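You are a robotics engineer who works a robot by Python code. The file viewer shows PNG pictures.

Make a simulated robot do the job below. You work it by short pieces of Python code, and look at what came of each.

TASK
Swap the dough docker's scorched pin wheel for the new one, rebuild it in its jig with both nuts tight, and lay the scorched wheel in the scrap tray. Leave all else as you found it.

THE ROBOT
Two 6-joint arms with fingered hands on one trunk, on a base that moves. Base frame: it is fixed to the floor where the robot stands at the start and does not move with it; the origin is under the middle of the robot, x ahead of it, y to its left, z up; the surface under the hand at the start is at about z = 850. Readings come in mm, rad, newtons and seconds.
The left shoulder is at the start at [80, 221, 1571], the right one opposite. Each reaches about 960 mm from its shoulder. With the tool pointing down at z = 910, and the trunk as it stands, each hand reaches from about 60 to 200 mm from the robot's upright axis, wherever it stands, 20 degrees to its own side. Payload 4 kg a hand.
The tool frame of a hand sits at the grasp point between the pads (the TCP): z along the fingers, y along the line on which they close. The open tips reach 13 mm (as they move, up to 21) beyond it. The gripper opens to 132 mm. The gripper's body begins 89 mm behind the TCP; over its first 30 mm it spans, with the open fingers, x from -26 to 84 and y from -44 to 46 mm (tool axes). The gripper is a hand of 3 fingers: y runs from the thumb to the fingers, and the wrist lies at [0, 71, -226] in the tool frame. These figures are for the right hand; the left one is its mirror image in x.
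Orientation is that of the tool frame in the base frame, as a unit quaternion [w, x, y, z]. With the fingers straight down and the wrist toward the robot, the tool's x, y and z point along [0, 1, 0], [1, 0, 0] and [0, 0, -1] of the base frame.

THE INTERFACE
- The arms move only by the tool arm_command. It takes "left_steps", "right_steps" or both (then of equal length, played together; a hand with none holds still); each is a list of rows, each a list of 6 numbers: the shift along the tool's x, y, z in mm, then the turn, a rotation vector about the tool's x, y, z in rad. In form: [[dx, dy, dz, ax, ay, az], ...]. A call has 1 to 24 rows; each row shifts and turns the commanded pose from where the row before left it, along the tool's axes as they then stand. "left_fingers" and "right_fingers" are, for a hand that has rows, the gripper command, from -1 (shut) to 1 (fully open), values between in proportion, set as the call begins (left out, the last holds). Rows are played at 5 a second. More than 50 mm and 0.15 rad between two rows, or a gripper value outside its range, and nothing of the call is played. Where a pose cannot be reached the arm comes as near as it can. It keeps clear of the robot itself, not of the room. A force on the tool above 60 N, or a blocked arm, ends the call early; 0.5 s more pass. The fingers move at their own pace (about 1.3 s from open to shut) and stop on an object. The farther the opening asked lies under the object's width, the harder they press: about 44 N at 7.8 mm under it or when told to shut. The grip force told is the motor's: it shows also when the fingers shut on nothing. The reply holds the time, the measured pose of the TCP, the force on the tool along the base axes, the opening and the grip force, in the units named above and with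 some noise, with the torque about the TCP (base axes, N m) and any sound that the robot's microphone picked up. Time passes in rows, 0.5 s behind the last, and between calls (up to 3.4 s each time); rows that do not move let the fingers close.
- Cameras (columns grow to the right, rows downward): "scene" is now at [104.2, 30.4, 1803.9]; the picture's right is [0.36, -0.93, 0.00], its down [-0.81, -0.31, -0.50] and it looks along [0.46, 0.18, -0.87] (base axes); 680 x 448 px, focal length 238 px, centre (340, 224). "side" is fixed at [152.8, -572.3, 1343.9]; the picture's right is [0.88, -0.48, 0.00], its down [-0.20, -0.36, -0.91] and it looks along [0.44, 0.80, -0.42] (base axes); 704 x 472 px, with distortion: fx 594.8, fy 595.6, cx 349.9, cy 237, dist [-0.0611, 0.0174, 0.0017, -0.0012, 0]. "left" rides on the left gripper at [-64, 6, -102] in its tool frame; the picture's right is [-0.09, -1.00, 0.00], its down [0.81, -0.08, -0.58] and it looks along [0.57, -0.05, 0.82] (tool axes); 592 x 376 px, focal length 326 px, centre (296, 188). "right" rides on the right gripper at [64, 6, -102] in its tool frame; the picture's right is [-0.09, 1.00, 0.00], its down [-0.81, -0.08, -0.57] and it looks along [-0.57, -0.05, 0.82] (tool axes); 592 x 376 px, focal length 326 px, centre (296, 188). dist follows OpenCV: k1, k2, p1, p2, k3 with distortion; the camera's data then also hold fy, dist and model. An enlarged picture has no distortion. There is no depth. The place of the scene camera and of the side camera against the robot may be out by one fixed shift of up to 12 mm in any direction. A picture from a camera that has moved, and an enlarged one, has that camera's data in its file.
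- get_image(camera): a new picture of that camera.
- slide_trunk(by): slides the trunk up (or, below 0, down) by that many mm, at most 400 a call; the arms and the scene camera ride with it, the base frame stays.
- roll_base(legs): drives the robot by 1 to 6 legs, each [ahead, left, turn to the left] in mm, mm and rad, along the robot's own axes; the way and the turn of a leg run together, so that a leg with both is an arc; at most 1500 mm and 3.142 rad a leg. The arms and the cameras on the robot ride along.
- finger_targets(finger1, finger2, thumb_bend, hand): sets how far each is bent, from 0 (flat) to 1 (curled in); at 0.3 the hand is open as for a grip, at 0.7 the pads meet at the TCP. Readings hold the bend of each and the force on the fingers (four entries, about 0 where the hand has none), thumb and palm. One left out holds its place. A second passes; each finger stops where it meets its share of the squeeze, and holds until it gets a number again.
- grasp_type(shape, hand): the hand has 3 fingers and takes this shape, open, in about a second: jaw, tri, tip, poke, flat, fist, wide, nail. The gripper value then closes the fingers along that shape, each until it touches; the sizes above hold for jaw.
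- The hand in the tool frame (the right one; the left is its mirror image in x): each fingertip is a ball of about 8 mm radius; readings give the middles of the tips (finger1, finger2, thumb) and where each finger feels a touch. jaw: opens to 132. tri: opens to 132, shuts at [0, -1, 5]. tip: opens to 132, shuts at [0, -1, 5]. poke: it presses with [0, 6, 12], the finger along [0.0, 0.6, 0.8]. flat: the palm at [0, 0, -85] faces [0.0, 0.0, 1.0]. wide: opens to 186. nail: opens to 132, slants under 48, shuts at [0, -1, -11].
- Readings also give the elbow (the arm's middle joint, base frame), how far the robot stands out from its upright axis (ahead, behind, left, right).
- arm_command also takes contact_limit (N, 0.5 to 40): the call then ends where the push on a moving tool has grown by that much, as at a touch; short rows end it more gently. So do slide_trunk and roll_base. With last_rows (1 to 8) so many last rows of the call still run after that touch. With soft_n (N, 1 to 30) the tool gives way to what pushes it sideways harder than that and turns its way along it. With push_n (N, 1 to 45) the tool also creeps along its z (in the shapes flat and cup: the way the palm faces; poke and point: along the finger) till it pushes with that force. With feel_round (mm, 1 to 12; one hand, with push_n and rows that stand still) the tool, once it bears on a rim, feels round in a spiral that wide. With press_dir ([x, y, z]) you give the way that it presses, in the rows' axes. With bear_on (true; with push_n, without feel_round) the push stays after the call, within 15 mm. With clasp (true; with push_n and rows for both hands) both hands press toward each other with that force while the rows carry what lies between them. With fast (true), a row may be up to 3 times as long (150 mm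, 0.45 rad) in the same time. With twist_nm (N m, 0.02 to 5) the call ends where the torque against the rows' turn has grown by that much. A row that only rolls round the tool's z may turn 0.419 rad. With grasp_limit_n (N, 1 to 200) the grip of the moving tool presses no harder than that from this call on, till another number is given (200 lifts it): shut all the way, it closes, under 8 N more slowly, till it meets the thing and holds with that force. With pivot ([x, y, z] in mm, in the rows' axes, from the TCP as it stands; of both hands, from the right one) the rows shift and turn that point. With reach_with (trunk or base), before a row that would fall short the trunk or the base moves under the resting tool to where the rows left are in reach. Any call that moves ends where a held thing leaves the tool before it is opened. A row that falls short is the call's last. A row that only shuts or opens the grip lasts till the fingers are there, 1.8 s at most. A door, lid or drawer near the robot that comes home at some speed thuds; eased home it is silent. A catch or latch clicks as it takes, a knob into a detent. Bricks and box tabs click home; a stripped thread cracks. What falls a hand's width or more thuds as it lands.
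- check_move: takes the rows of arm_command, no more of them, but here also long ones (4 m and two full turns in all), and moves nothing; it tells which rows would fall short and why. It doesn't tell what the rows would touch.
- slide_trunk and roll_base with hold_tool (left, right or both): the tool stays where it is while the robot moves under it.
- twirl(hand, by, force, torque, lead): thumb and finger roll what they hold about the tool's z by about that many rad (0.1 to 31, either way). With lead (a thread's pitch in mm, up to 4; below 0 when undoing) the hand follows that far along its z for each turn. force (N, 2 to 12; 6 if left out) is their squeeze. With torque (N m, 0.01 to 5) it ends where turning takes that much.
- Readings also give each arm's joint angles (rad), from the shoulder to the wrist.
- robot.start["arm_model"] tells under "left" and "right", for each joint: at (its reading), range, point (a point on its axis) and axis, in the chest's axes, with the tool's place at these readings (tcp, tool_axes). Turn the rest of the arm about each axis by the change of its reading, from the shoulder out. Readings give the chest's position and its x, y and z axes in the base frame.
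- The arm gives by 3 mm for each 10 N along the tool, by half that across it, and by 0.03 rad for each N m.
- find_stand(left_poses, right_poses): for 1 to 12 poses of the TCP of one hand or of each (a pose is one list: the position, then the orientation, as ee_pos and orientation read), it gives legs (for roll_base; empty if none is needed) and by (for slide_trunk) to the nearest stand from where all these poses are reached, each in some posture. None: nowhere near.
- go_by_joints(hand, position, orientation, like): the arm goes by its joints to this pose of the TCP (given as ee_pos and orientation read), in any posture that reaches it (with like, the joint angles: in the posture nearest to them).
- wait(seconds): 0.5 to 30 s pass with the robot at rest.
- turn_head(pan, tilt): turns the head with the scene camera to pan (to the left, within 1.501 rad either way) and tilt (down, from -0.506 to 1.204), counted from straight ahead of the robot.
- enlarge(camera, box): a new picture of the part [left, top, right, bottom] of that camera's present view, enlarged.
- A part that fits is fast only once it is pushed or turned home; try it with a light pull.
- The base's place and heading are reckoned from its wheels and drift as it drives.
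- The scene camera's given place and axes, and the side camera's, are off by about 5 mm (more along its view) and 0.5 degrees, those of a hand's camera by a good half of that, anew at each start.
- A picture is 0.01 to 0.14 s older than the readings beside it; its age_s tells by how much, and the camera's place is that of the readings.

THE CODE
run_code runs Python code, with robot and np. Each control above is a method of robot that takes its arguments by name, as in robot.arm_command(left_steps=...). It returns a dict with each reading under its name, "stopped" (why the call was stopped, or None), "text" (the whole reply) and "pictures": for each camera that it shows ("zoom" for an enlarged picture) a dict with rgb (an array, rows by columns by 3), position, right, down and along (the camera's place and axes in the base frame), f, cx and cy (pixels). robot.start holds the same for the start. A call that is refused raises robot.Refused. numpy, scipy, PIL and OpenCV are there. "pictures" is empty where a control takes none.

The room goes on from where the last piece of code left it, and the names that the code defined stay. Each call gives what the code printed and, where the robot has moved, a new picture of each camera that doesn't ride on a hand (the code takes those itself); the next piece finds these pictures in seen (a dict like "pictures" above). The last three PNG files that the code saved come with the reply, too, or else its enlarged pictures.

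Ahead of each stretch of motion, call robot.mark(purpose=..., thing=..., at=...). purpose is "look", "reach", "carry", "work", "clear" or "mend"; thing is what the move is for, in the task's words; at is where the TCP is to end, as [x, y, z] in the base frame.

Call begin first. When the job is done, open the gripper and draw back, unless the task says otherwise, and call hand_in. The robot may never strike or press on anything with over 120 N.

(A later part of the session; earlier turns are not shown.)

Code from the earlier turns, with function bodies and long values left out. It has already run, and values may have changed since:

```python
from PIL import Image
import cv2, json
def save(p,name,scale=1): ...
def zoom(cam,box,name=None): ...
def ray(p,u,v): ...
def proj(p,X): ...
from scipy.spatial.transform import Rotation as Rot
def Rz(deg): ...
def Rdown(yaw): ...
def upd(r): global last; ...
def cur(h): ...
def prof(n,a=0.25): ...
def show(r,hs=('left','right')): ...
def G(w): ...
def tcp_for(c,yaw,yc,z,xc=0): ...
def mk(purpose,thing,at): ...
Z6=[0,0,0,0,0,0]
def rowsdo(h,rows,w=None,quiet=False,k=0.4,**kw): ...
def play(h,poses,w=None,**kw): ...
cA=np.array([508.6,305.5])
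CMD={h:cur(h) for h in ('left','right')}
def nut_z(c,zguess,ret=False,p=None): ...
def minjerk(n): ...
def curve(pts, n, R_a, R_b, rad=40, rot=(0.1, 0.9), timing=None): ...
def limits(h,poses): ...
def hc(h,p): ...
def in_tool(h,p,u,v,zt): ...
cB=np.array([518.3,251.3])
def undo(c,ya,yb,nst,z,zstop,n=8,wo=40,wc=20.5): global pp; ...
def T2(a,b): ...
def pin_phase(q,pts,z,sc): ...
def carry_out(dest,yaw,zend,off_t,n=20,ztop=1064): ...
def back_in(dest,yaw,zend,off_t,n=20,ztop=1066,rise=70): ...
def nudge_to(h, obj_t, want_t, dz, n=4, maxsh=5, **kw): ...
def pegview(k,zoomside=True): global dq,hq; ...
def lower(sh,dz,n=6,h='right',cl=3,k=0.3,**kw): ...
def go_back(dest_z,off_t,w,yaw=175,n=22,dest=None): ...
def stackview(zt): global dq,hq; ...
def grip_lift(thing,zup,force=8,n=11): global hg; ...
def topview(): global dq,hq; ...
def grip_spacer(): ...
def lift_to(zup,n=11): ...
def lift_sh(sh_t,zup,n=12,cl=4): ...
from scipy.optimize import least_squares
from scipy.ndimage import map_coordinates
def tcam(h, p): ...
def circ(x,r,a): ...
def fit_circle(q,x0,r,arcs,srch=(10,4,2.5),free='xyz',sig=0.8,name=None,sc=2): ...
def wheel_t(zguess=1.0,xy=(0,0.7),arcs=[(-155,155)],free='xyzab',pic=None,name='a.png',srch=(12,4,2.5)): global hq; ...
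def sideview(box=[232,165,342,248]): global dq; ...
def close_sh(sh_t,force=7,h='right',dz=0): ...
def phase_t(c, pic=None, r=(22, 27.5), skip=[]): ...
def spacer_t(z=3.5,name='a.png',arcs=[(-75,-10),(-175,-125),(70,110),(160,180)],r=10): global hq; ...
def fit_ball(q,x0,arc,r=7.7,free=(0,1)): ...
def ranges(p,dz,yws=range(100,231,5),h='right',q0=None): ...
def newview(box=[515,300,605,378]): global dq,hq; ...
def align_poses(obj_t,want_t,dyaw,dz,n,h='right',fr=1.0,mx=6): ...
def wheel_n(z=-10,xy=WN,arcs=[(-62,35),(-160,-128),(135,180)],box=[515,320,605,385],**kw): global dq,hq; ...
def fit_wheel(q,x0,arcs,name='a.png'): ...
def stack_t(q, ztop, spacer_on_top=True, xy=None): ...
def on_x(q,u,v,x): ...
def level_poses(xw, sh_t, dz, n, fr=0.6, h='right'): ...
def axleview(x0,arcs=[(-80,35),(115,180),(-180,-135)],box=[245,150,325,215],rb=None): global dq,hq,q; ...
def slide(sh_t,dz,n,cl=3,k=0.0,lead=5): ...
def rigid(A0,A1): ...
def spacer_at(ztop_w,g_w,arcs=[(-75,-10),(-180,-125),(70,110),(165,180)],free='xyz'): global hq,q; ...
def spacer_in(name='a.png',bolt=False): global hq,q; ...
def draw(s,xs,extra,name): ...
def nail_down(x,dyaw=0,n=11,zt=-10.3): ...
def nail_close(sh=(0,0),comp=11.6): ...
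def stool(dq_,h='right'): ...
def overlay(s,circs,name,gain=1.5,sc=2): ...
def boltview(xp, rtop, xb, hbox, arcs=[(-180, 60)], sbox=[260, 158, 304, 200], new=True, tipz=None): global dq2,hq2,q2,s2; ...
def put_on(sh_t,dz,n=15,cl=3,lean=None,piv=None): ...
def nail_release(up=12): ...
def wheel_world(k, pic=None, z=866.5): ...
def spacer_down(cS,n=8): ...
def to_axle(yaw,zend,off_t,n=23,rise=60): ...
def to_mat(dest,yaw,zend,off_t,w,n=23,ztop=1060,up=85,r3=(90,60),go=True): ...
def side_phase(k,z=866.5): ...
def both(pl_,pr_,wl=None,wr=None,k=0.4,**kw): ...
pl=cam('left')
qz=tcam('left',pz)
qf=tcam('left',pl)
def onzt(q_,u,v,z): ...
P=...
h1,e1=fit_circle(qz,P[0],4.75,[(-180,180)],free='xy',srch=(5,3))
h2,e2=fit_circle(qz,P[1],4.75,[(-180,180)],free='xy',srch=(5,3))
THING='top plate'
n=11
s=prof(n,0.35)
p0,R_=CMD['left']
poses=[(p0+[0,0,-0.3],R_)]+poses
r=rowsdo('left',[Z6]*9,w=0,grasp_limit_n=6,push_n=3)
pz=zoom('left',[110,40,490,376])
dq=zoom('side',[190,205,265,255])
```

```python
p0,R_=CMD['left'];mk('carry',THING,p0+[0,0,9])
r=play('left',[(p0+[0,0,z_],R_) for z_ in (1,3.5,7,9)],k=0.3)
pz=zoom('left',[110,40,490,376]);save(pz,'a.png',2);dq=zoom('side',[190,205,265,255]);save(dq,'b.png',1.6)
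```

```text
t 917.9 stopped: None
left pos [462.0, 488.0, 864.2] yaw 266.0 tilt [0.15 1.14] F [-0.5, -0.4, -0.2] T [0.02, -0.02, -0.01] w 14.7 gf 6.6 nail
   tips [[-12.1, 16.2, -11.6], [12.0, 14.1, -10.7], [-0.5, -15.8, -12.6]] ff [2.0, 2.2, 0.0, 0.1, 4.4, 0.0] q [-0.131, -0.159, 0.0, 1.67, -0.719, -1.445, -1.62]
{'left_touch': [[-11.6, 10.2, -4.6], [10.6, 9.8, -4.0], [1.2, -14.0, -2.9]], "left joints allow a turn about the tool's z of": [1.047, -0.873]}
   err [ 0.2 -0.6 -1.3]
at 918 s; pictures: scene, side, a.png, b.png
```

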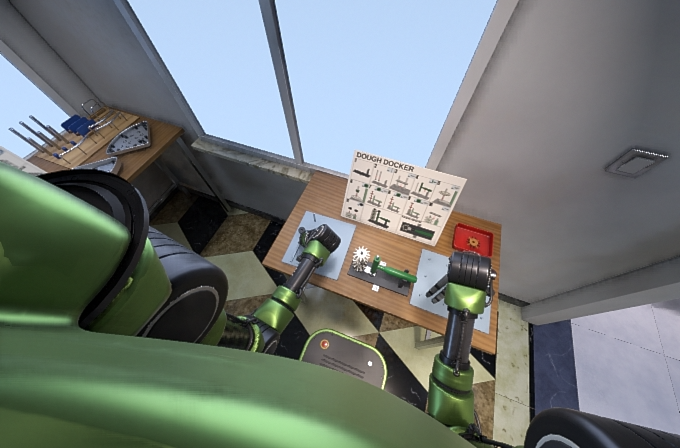

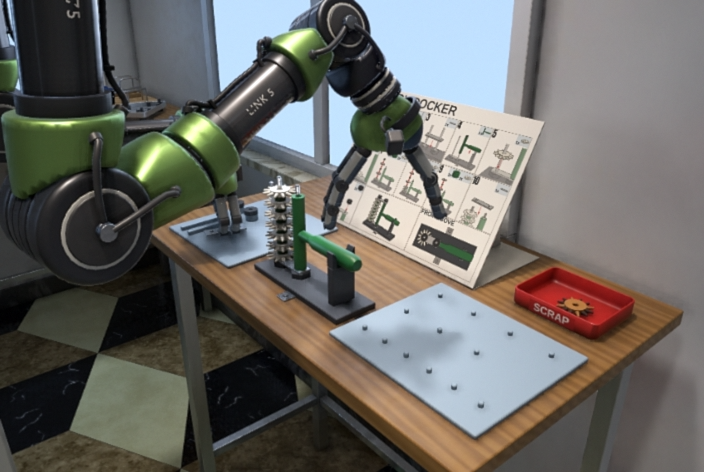

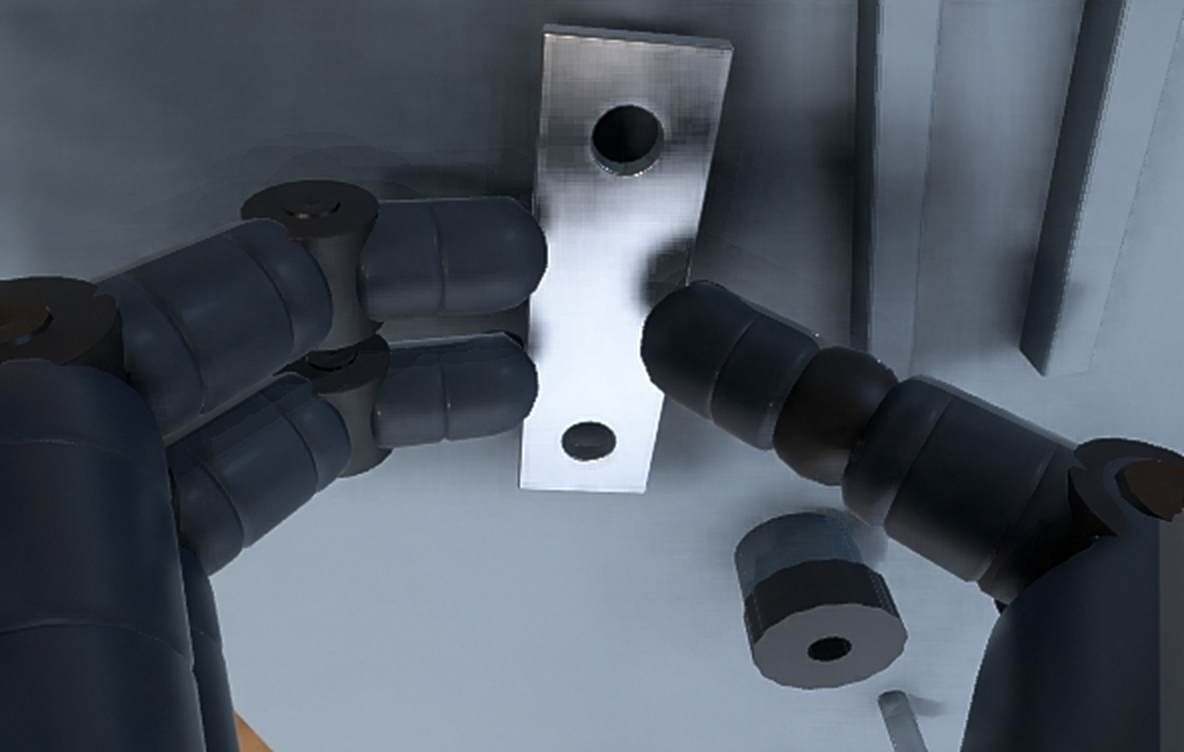

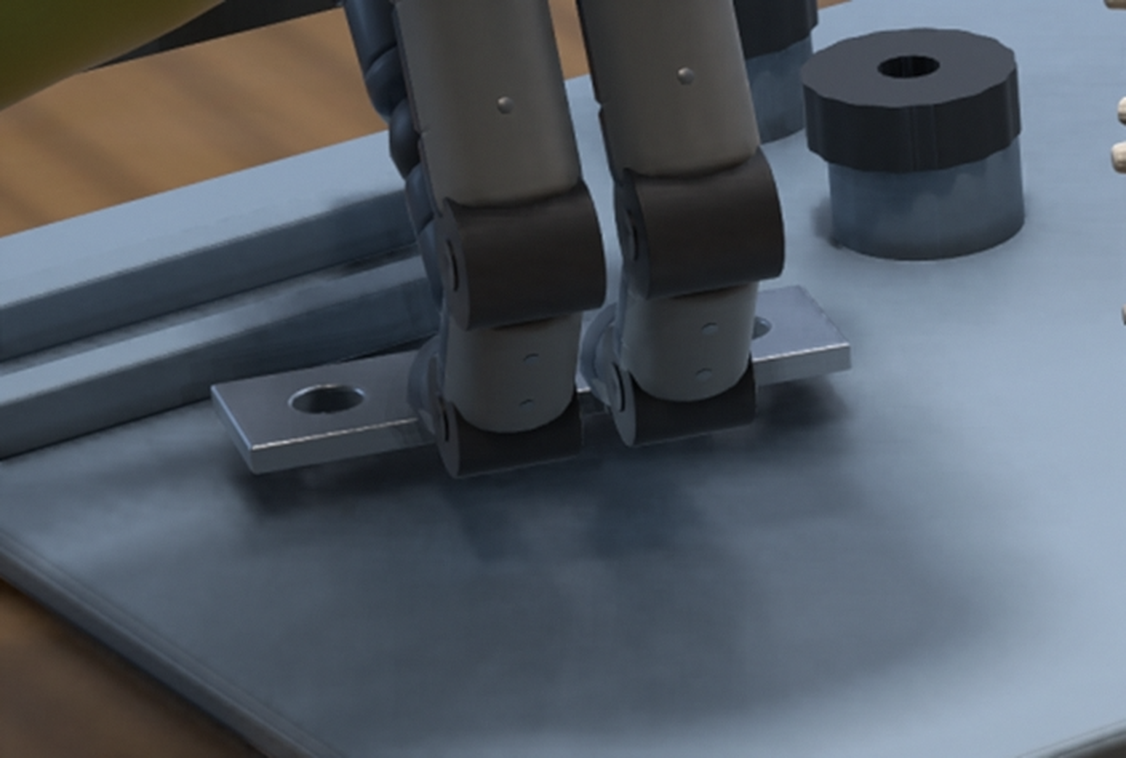

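```python
PLd=dict(L=41.1,W=12.0,D=28.0,r=4.85)
def plate_pts(x,parts='all'):
    L,W,D,r_=PLd['L'],PLd['W'],PLd['D'],PLd['r'];P=[];N=[]
    for s_ in np.arange(-L+1,L-0.9,1.0):
        if not(-19<s_<24): P.append((s_,W));N.append((0,1))
        if not(-7<s_<22): P.append((s_,-W));N.append((0,-1))
    for t_ in np.arange(-W+1,W-0.9,0.7): P+=[(L,t_)];N+=[(1,0)]
    for sg in (-1,1):
        for a_ in np.radians(np.arange(0,360,8)): P.append((sg*D+r_*np.cos(a_),r_*np.sin(a_)));N.append((np.cos(a_),np.sin(a_)))
    P=np.c_[np.array(P),np.zeros(len(P))];N=np.c_[np.array(N),np.zeros(len(N))];Rm=Rot.from_rotvec(x[3:6]).as_matrix()
    return x[:3]+P@Rm.T,N@Rm.T
def fit_plate(q_,x0,srch=(8,4,2.5,2),name='a.png'):
    g=np.log(cv2.GaussianBlur(q_['rgb'].astype(np.float32),(0,0),0.7)+12);x=np.array(x0,float)
    for s in srch:
        X,Nn=plate_pts(x);P=proj(q_,X);T3=np.cross(Nn,Rot.from_rotvec(x[3:6]).apply([0,0,1.]));T=proj(q_,X+0.1*T3)-P;T/=np.linalg.norm(T,axis=1)[:,None];n=np.c_[T[:,1],-T[:,0]]
        t=np.arange(-s,s+0.01,0.1);Q=P[:,None]+t[None,:,None]*n[:,None]
        V=np.stack([map_coordinates(g[...,c],[Q[...,1]-0.5,Q[...,0]-0.5],order=3,mode='nearest') for c in range(3)],-1)
        Dg=np.linalg.norm(np.gradient(V,axis=1),axis=2);k=Dg.argmax(1);E=Q[np.arange(len(P)),k];wt=np.minimum(1,Dg.max(1)/np.median(Dg.max(1)))
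        o=least_squares(lambda y:((proj(q_,plate_pts(y)[0])-E)*n).sum(1)*wt,x,loss='cauchy',f_scale=max(0.3,s/8),x_scale=[1,1,1,.02,.02,.02]);x=o.x
    if name:
        im=cv2.resize(q_['rgb'].astype(np.uint8),None,fx=2,fy=2,interpolation=cv2.INTER_CUBIC).copy()
        for u,v in proj(q_,plate_pts(x)[0]): cv2.circle(im,(int(u*2),int(v*2)),1,(255,0,0),-1)
        Image.fromarray(im).save(name)
    print('plate',x[:3],'rot',np.degrees(x[3:]),'res %.2f'%np.median(abs(o.fun)));return x
x0=fit_plate(qz,[-2.2,-1.67,37.5,0,0,0],name=None)
xp=fit_plate(tcam('left',pz),[0,-2,-5.5,0,0,0],name='c.png')
PBOX=[200,40,420,280]
pz2=zoom('left',PBOX);xp2=fit_plate(tcam('left',pz2),xp)
```

```text
plate [-1.84 -1.72 38.52] rot [-0.05  1.   -0.  ] res 0.10
plate [ 0.3  -2.1  -5.42] rot [-2.65  0.28 -0.17] res 0.12
plate [ 0.3  -2.07 -5.41] rot [-2.62  0.45 -0.13] res 0.20
at 918 s; pictures: c.png, a.png
```

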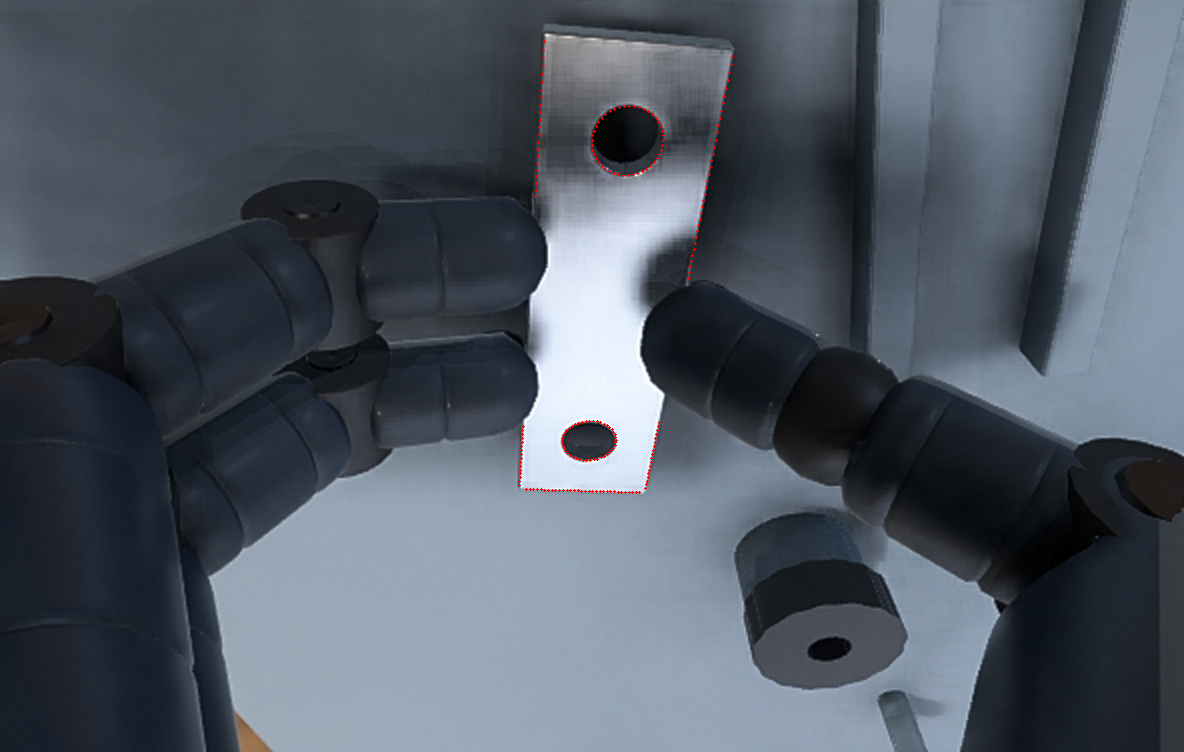

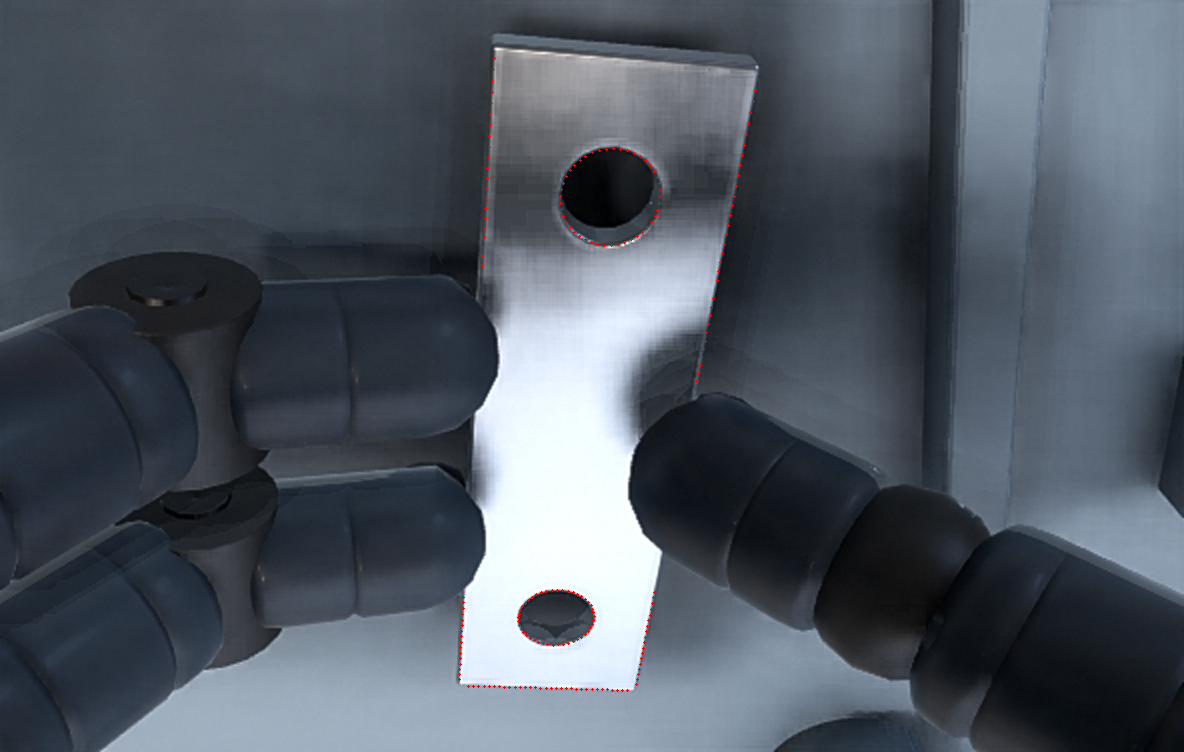

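```python
for i in range(4):
    for j in range(3): rr=robot.enlarge(camera='left',box=PBOX)
    pz2=rr['pictures']['zoom'];print(rr.get('time_s'));xp2=fit_plate(tcam('left',pz2),xp2,srch=(3,2),name=None)
```

```text
None
plate [ 0.3  -2.07 -5.41] rot [-2.64  0.43 -0.13] res 0.20
None
plate [ 0.29 -2.07 -5.42] rot [-2.67  0.44 -0.13] res 0.20
None
plate [ 0.3  -2.07 -5.4 ] rot [-2.64  0.44 -0.13] res 0.19
None
plate [ 0.29 -2.07 -5.41] rot [-2.62  0.44 -0.13] res 0.20
at 918 s; pictures: 850_zoom.png, 851_zoom.png, 852_zoom.png
```

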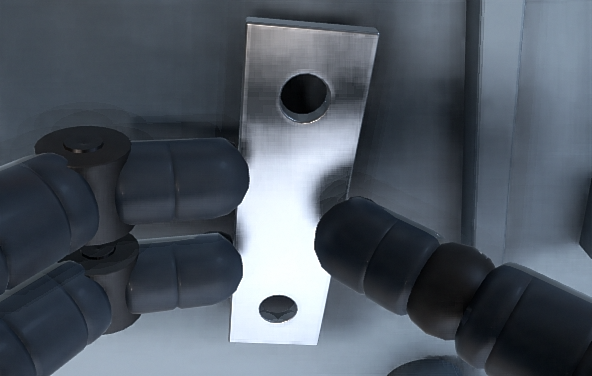

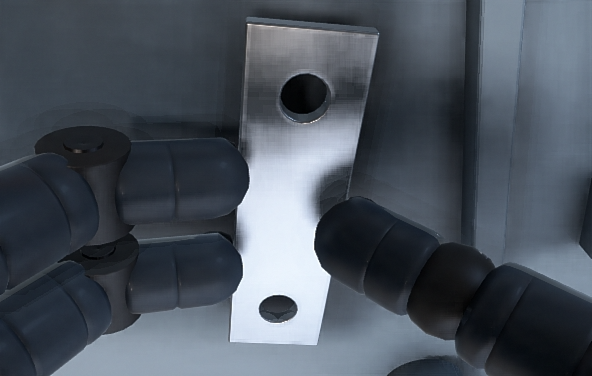

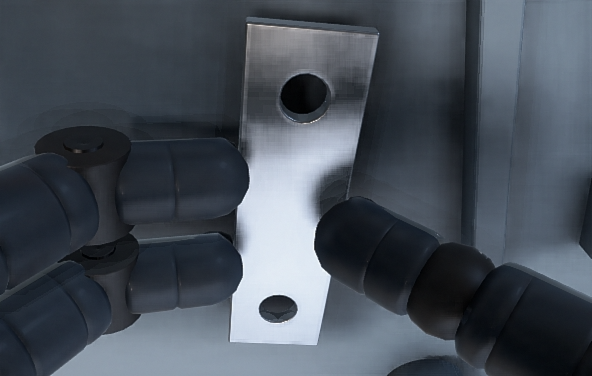

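```python
r=upd(robot.wait(seconds=3));show(r,('left',))
pz2=zoom('left',PBOX);xp3=fit_plate(tcam('left',pz2),xp2,srch=(6,3,2))
```

```text
t 920.9 stopped: None
left pos [461.9, 487.6, 864.5] yaw 266.0 tilt [0.15 1.14] F [0.9, -0.4, 0.3] T [0.01, 0.02, 0.0] w 14.5 gf 6.5 nail
   tips [[-11.6, 15.7, -9.6], [11.4, 15.6, -9.9], [-0.1, -15.3, -13.0]] ff [2.3, 2.9, 0.0, 0.0, 5.1, 0.0] q [-0.133, -0.159, 0.0, 1.672, -0.719, -1.447, -1.62]
{'left_mean force': [0.0, 0.12, -0.63], 'left_touch': [[-11.6, 11.7, -2.3], [11.0, 10.7, -3.0], [-0.2, -13.1, -2.9]], 'right_mean force': [-0.02, 0.04, 0.01]}
plate [ 0.41 -1.47 -4.92] rot [ 1.31 -1.08 -0.13] res 0.20
at 921 s; pictures: scene, side, a.png
```

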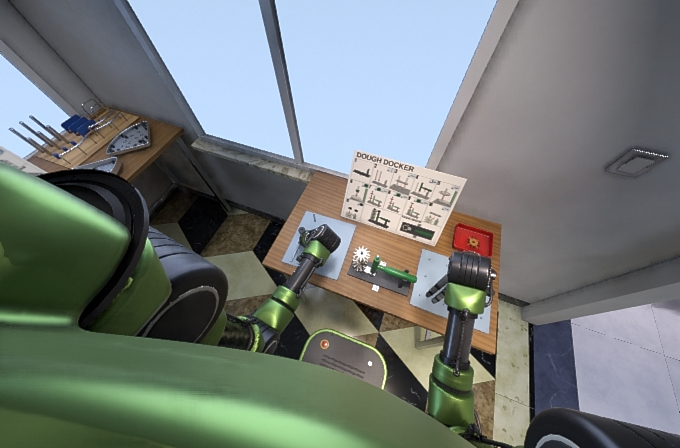

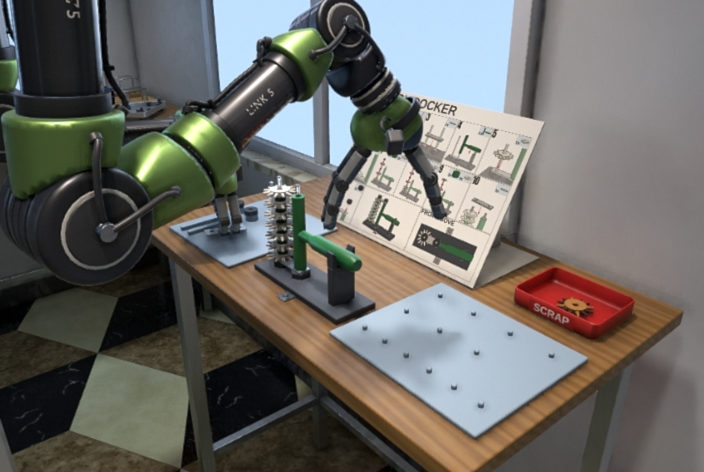

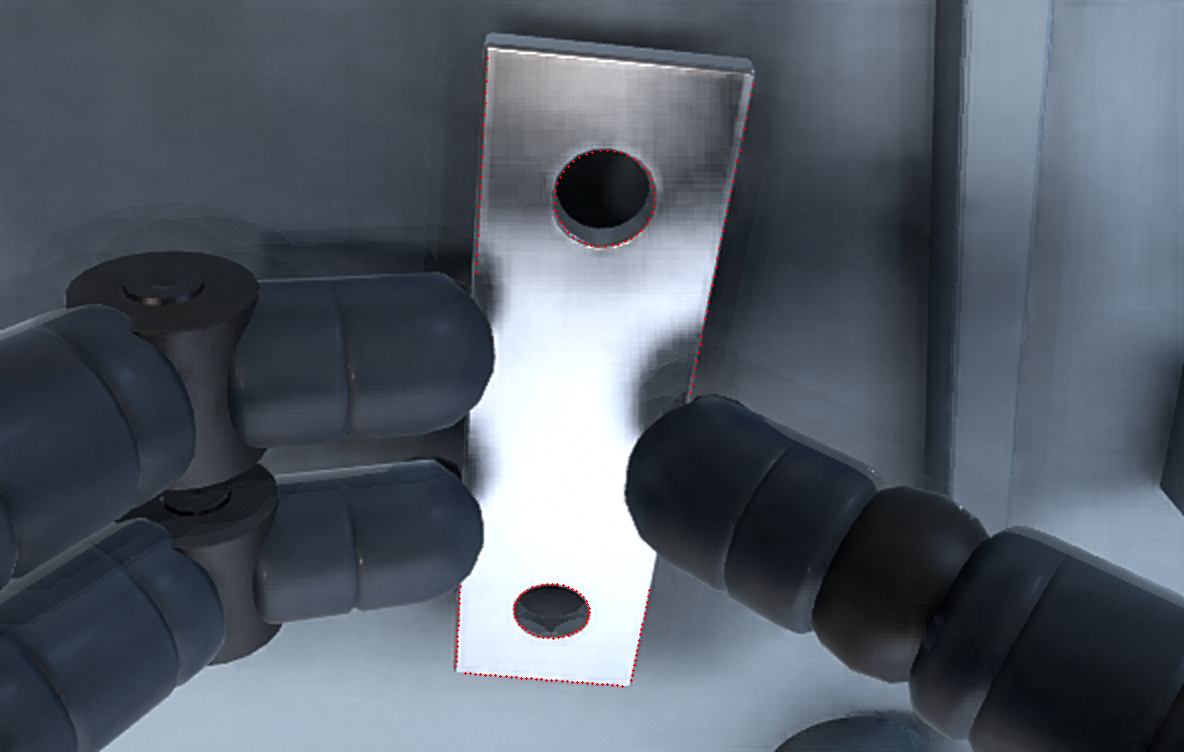

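```python
r=upd(robot.wait(seconds=3));show(r,('left',))
pz2=zoom('left',PBOX);xp4=fit_plate(tcam('left',pz2),xp3,srch=(6,3,2))
dq=zoom('side',[195,212,255,250]);save(dq,'b.png',1.6)
```

```text
t 923.9 stopped: None
left pos [461.9, 487.6, 864.4] yaw 266.0 tilt [0.15 1.14] F [-0.4, 0.0, -0.9] T [-0.02, -0.03, 0.01] w 14.6 gf 5.9 nail
   tips [[-11.6, 15.7, -9.6], [12.7, 15.0, -10.0], [0.9, -16.6, -12.9]] ff [2.0, 4.0, 0.0, 0.1, 5.8, 0.0] q [-0.133, -0.159, 0.0, 1.672, -0.719, -1.447, -1.62]
{'left_mean force': [-0.06, 0.01, -0.62], 'left_touch': [[-11.6, 11.1, -2.8], [11.0, 10.5, -2.6], [0.4, -13.1, -3.2]], 'right_mean force': [0.06, -0.07, 0.02]}
plate [ 0.35 -1.7  -5.06] rot [-0.03 -0.77 -0.18] res 0.20
at 924 s; pictures: scene, side, a.png, b.png
```

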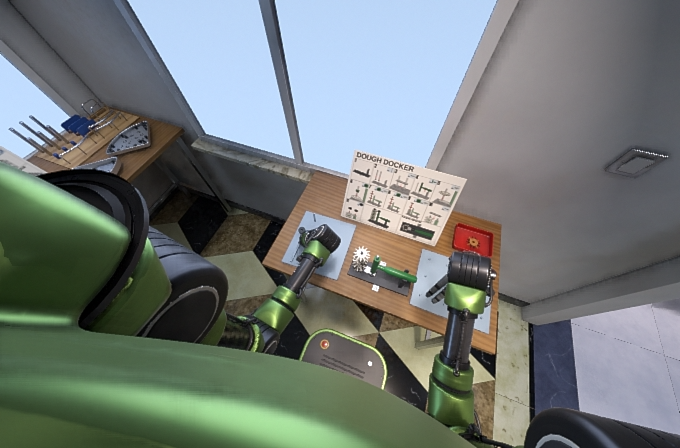

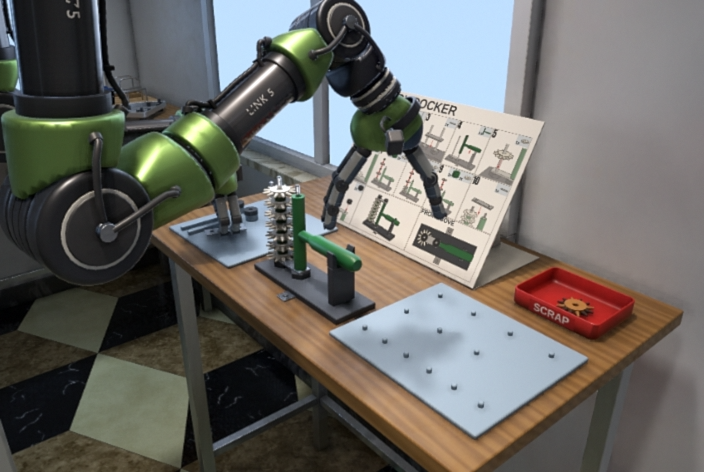

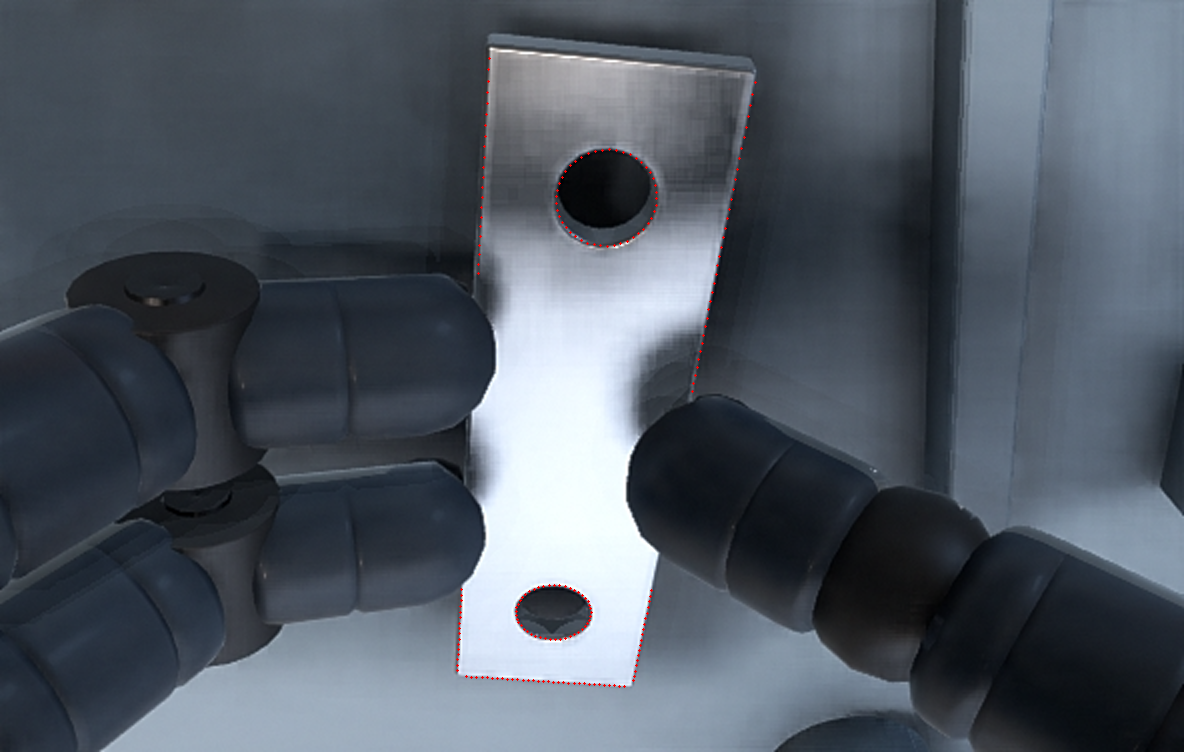

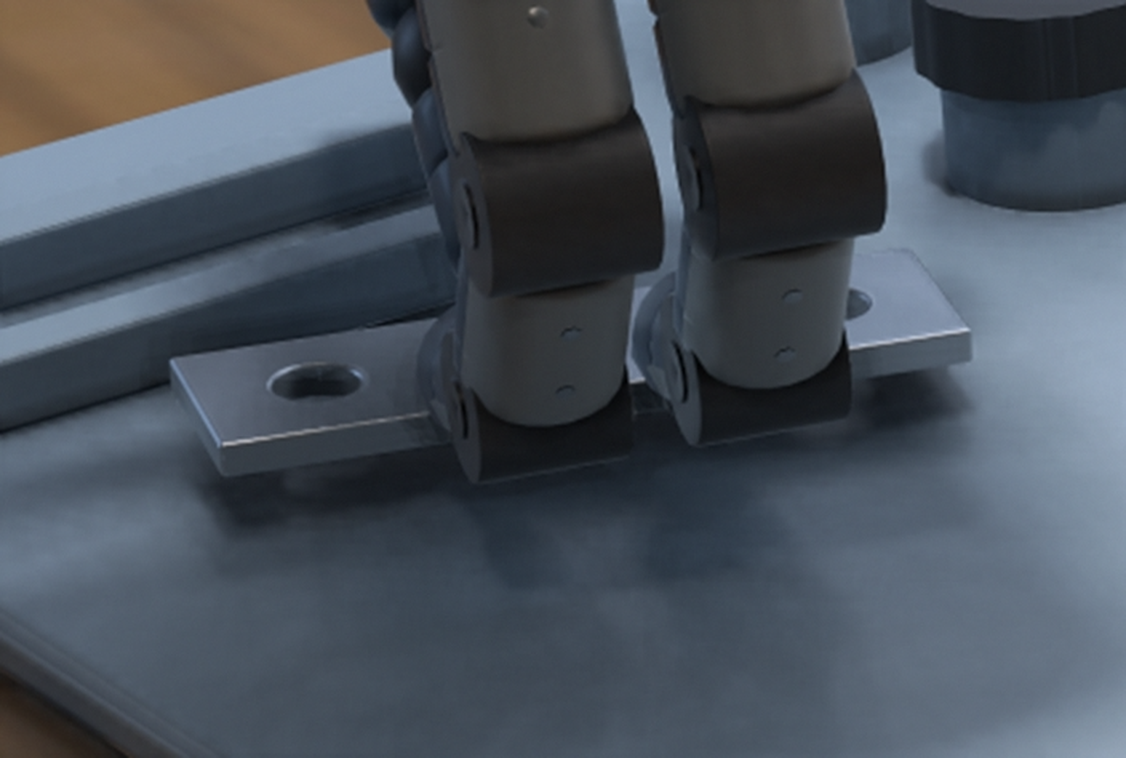

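```python
cM=(cA+cB)/2;p0,R_=CMD['left'];Rt=Rdown(190.3)@Rot.from_rotvec([0.005,0.012,0]).as_matrix()
pe=tcp_for(cM,190.3,-1.5,1031.5,xc=0.3)
d=pe[:2]-p0[:2];d/=np.linalg.norm(d)
poses=curve([p0,p0+[0,0,125],np.r_[pe[:2]-d*110,1050],np.r_[pe[:2],1052],pe],23,R_,Rt,rad=[(85,60),(55,50),(45,18)],rot=(0.06,0.92),timing=prof(23,0.38));poses+=[poses[-1]]
lim=limits('left',poses);print(lim);print(np.round([p_ for p_,_ in poses[::2]]));assert lim[0]<50 and lim[1]<0.14 and lim[2]>0.05 and lim[3]<0.005
mk('carry',THING,pe)
r=play('left',poses,k=0.4)
pz2=zoom('left',PBOX);qp=tcam('left',pz2);xp=fit_plate(qp,xp4,srch=(6,3,2))
dq=zoom('side',[250,155,325,210]);save(dq,'b.png',1.6)
```

```text
(np.float64(24.7), np.float64(0.107), np.float64(0.35), np.float64(0.0001))
[[ 462.  488.  867.]
 [ 462.  488.  878.]
 [ 462.  488.  900.]
 [ 462.  487.  934.]
 [ 465.  475.  978.]
 [ 472.  445. 1015.]
 [ 482.  402. 1038.]
 [ 493.  356. 1049.]
 [ 503.  318. 1051.]
 [ 509.  291. 1048.]
 [ 512.  279. 1037.]
 [ 512.  278. 1032.]]
t 929.0 stopped: None
left pos [512.8, 278.5, 1031.5] yaw 190.4 tilt [ 0.48 -0.85] F [0.0, -1.2, -1.0] T [0.01, 0.02, -0.02] w 14.6 gf 6.0 nail
   tips [[-11.6, 15.7, -9.6], [12.7, 15.0, -10.0], [0.9, -16.6, -12.9]] ff [1.9, 3.9, 0.1, 0.0, 5.7, 0.0] q [-0.585, -0.096, 0.0, 2.105, -0.363, -1.396, -2.599]
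{'left_touch': [[-13.0, 11.2, -3.8], [9.6, 9.4, -3.2], [1.7, -14.0, -2.8]], "left joints allow a turn about the tool's z of": [0.349, -1.047]}
   err [0.88 0.07 0.  ]
plate [ 0.17 -1.72 -4.99] rot [ 0.82 -0.59 -0.31] res 0.22
at 929 s; pictures: scene, side, a.png, b.png
```

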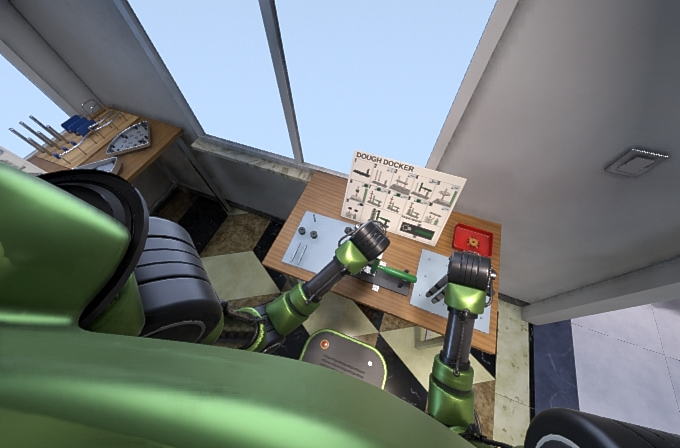

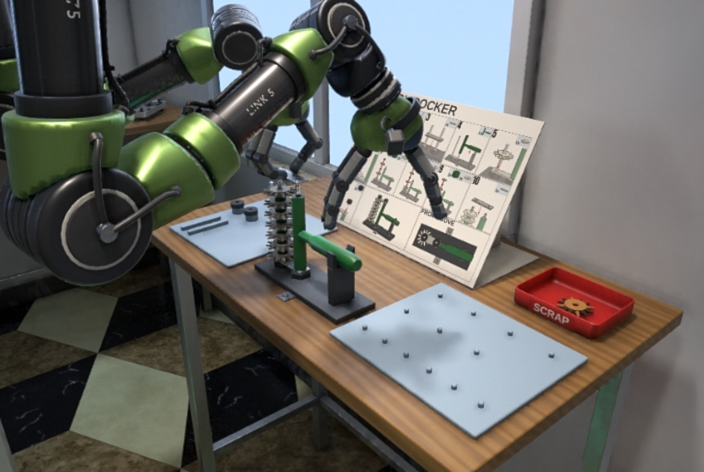

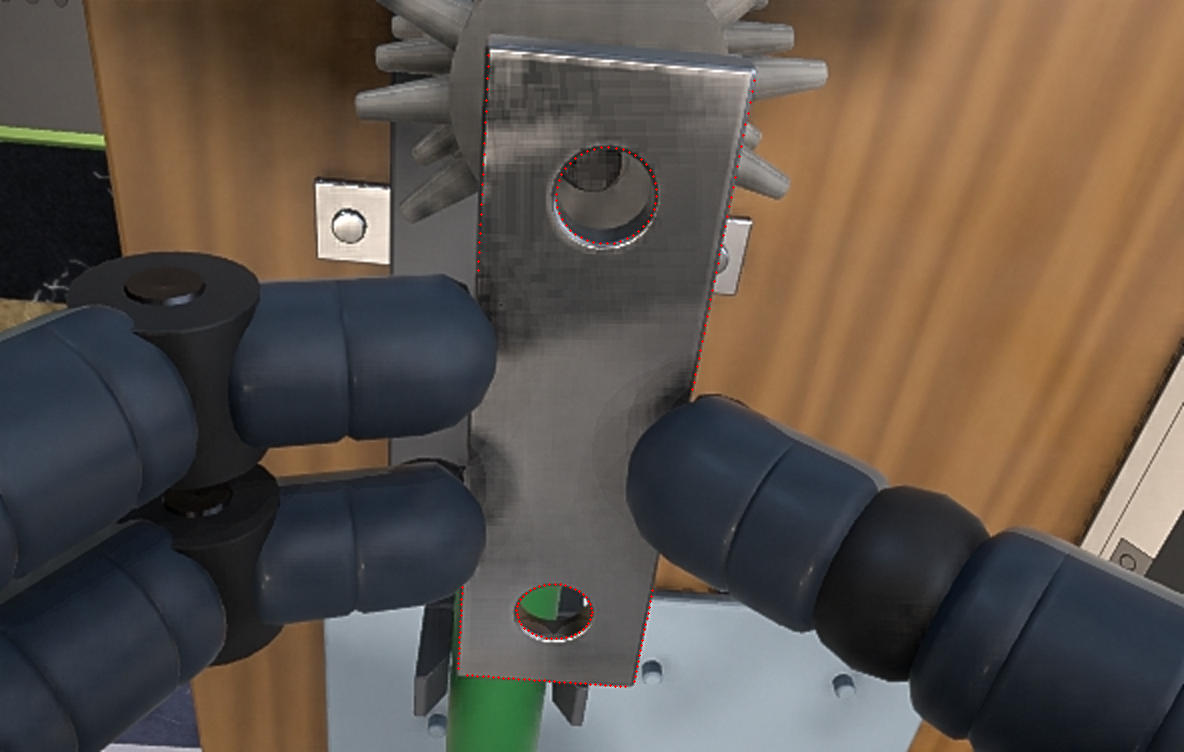

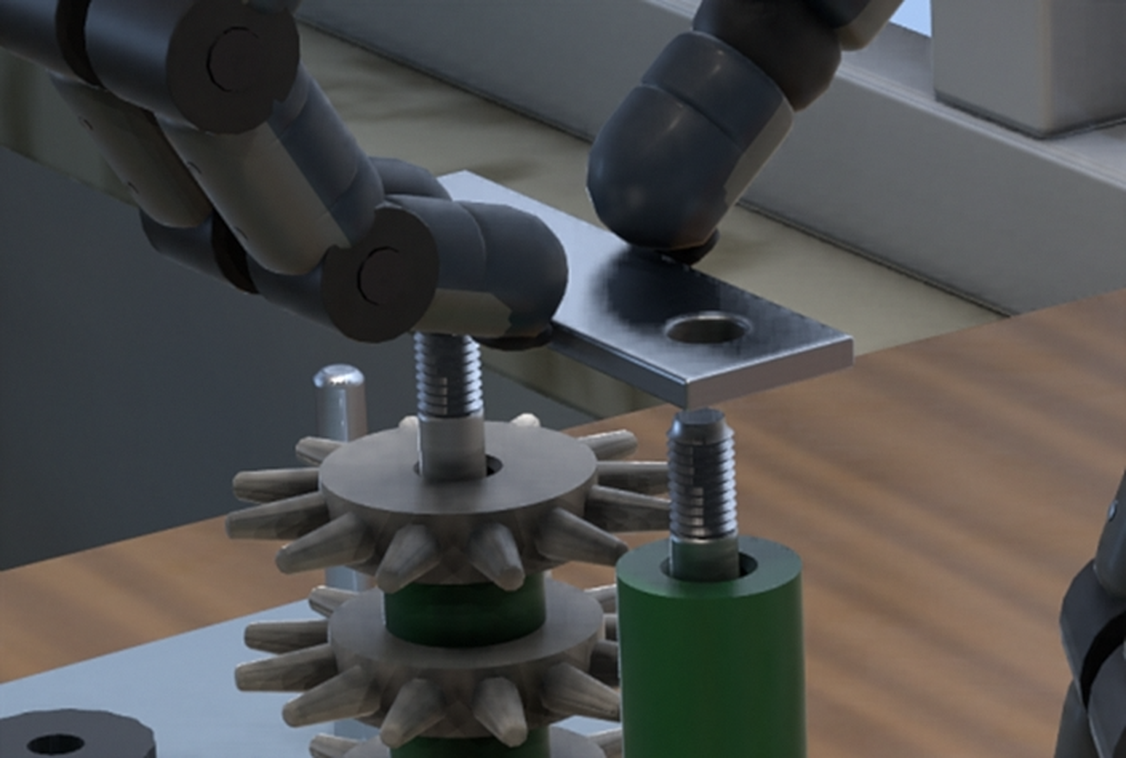

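```python
hz=zoom('left',[280,60,345,135]);qh=tcam('left',hz)
sp=stool(dq,'left');Rm=Rot.from_rotvec(xp[3:]).as_matrix();W_=lambda a,b,c=0: xp[:3]+Rm@np.array([a,b,c])
obs=[(W_(28,0),(708,328)),(W_(41.1,-12),(852,337)),(W_(41.1,12),(688,381)),(W_(-41.1,-12),(466,171))]
def rs(t):
    s_=dict(sp);s_['position']=sp['position']+np.array([0,t[0],t[1]]);return np.concatenate([proj(s_,X)-np.array(uv)/1.6 for X,uv in obs])
o=least_squares(rs,[0,0]);print(o.x,o.fun);sp['position']=sp['position']+np.r_[0,o.x]
p,R_=cur('left');dn=R_.T@np.array([0,0,-1.])
for xb in (26.5,28,29.5):
    o_,d_=ray(sp,697/1.6,417/1.6);print('B',o_+d_*(xb-o_[0])/d_[0])
for xb in (-29.5,-28,-26.5):
    o_,d_=ray(sp,451/1.6,408/1.6);print('A tip',o_+d_*(xb-o_[0])/d_[0]-13.9*dn)
print('holes',W_(-28,0,2),W_(28,0,2),'down',dn)
xa,e=fit_circle(qh,[-28,-1,6.5],2.95,[(-70,70)],free='xy',srch=(20,10,5),name='a.png');print(xa,e)
rz=zoom('right',[200,230,420,376]);save(rz,'c.png',1.5)
```

```text
[ 0.35 -1.08] [-0.63  1.35  2.64 -1.76 -0.37  0.69 -1.64 -0.25]
B [26.5  -0.88  6.28]
B [28.    0.12  5.66]
B [29.5   1.13  5.04]
A tip [-29.28  -2.23   5.97]
A tip [-27.78  -1.29   5.37]
A tip [-26.28  -0.36   4.76]
holes [-27.85  -1.59  -3.28] [28.14 -1.9  -2.71] down [-0.02  0.01  1.  ]
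[-26.66  -0.51   6.5    0.     0.  ] 1.4831902605413085
at 929 s; pictures: a.png, c.png
```

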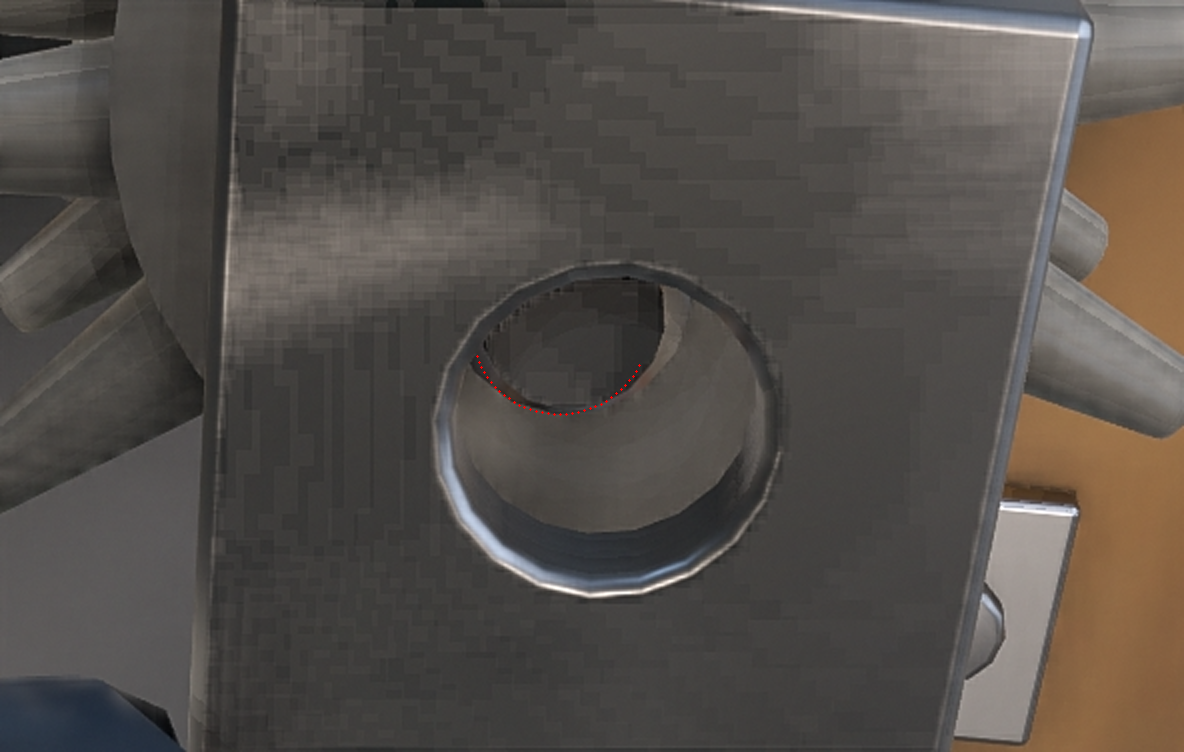

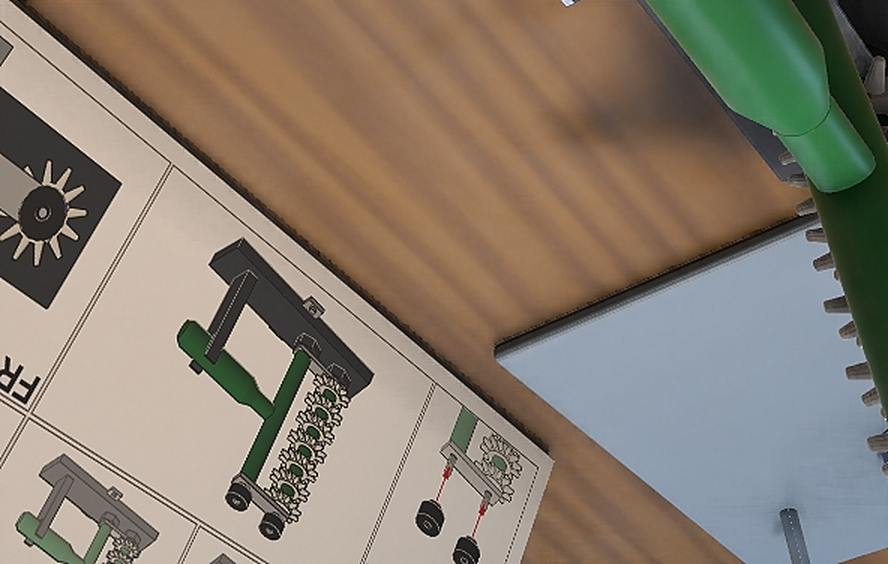

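```python
p0,R_=CMD['left'];sh=R_@np.array([0.2,1.3,0]);sh[2]=0;R1=Rz(-1.0)@R_
poses=[(p0+sh*0.5+[0,0,-0.6],Rz(-0.5)@R_),(p0+sh+[0,0,-2],R1)]+[(p0+sh+[0,0,-2-22.3*x_],R1) for x_ in prof(11,0.2)]
mk('carry',THING,poses[-1][0])
r=play('left',poses,k=0.0,contact_limit=2)
pz2=zoom('left',PBOX);qp=tcam('left',pz2);xp=fit_plate(qp,xp,srch=(6,3,2))
dq=zoom('side',[250,160,325,215]);save(dq,'b.png',1.6)
```

```text
t 931.9 stopped: None
left pos [512.9, 277.9, 1007.9] yaw 189.5 tilt [ 0.39 -0.78] F [0.6, 0.6, -0.5] T [-0.03, 0.03, 0.04] w 14.1 gf 5.7 nail
   tips [[-11.6, 15.7, -9.6], [12.7, 15.0, -10.0], [0.9, -16.6, -12.9]] ff [1.7, 3.9, 0.2, 0.0, 5.2, 0.1] q [-0.583, -0.115, 0.0, 2.051, -0.358, -1.325, -2.59]
{'left_touch': [[-12.4, 11.1, -3.6], [9.0, 9.4, -3.0], [1.9, -14.0, -2.6]], "left joints allow a turn about the tool's z of": [0.349, -1.222]}
   err [ 1.87 -0.13  0.7 ]
plate [ 0.84 -1.52 -4.75] rot [ 1.29  0.18 -0.84] res 0.31
at 932 s; pictures: scene, side, a.png, b.png
```

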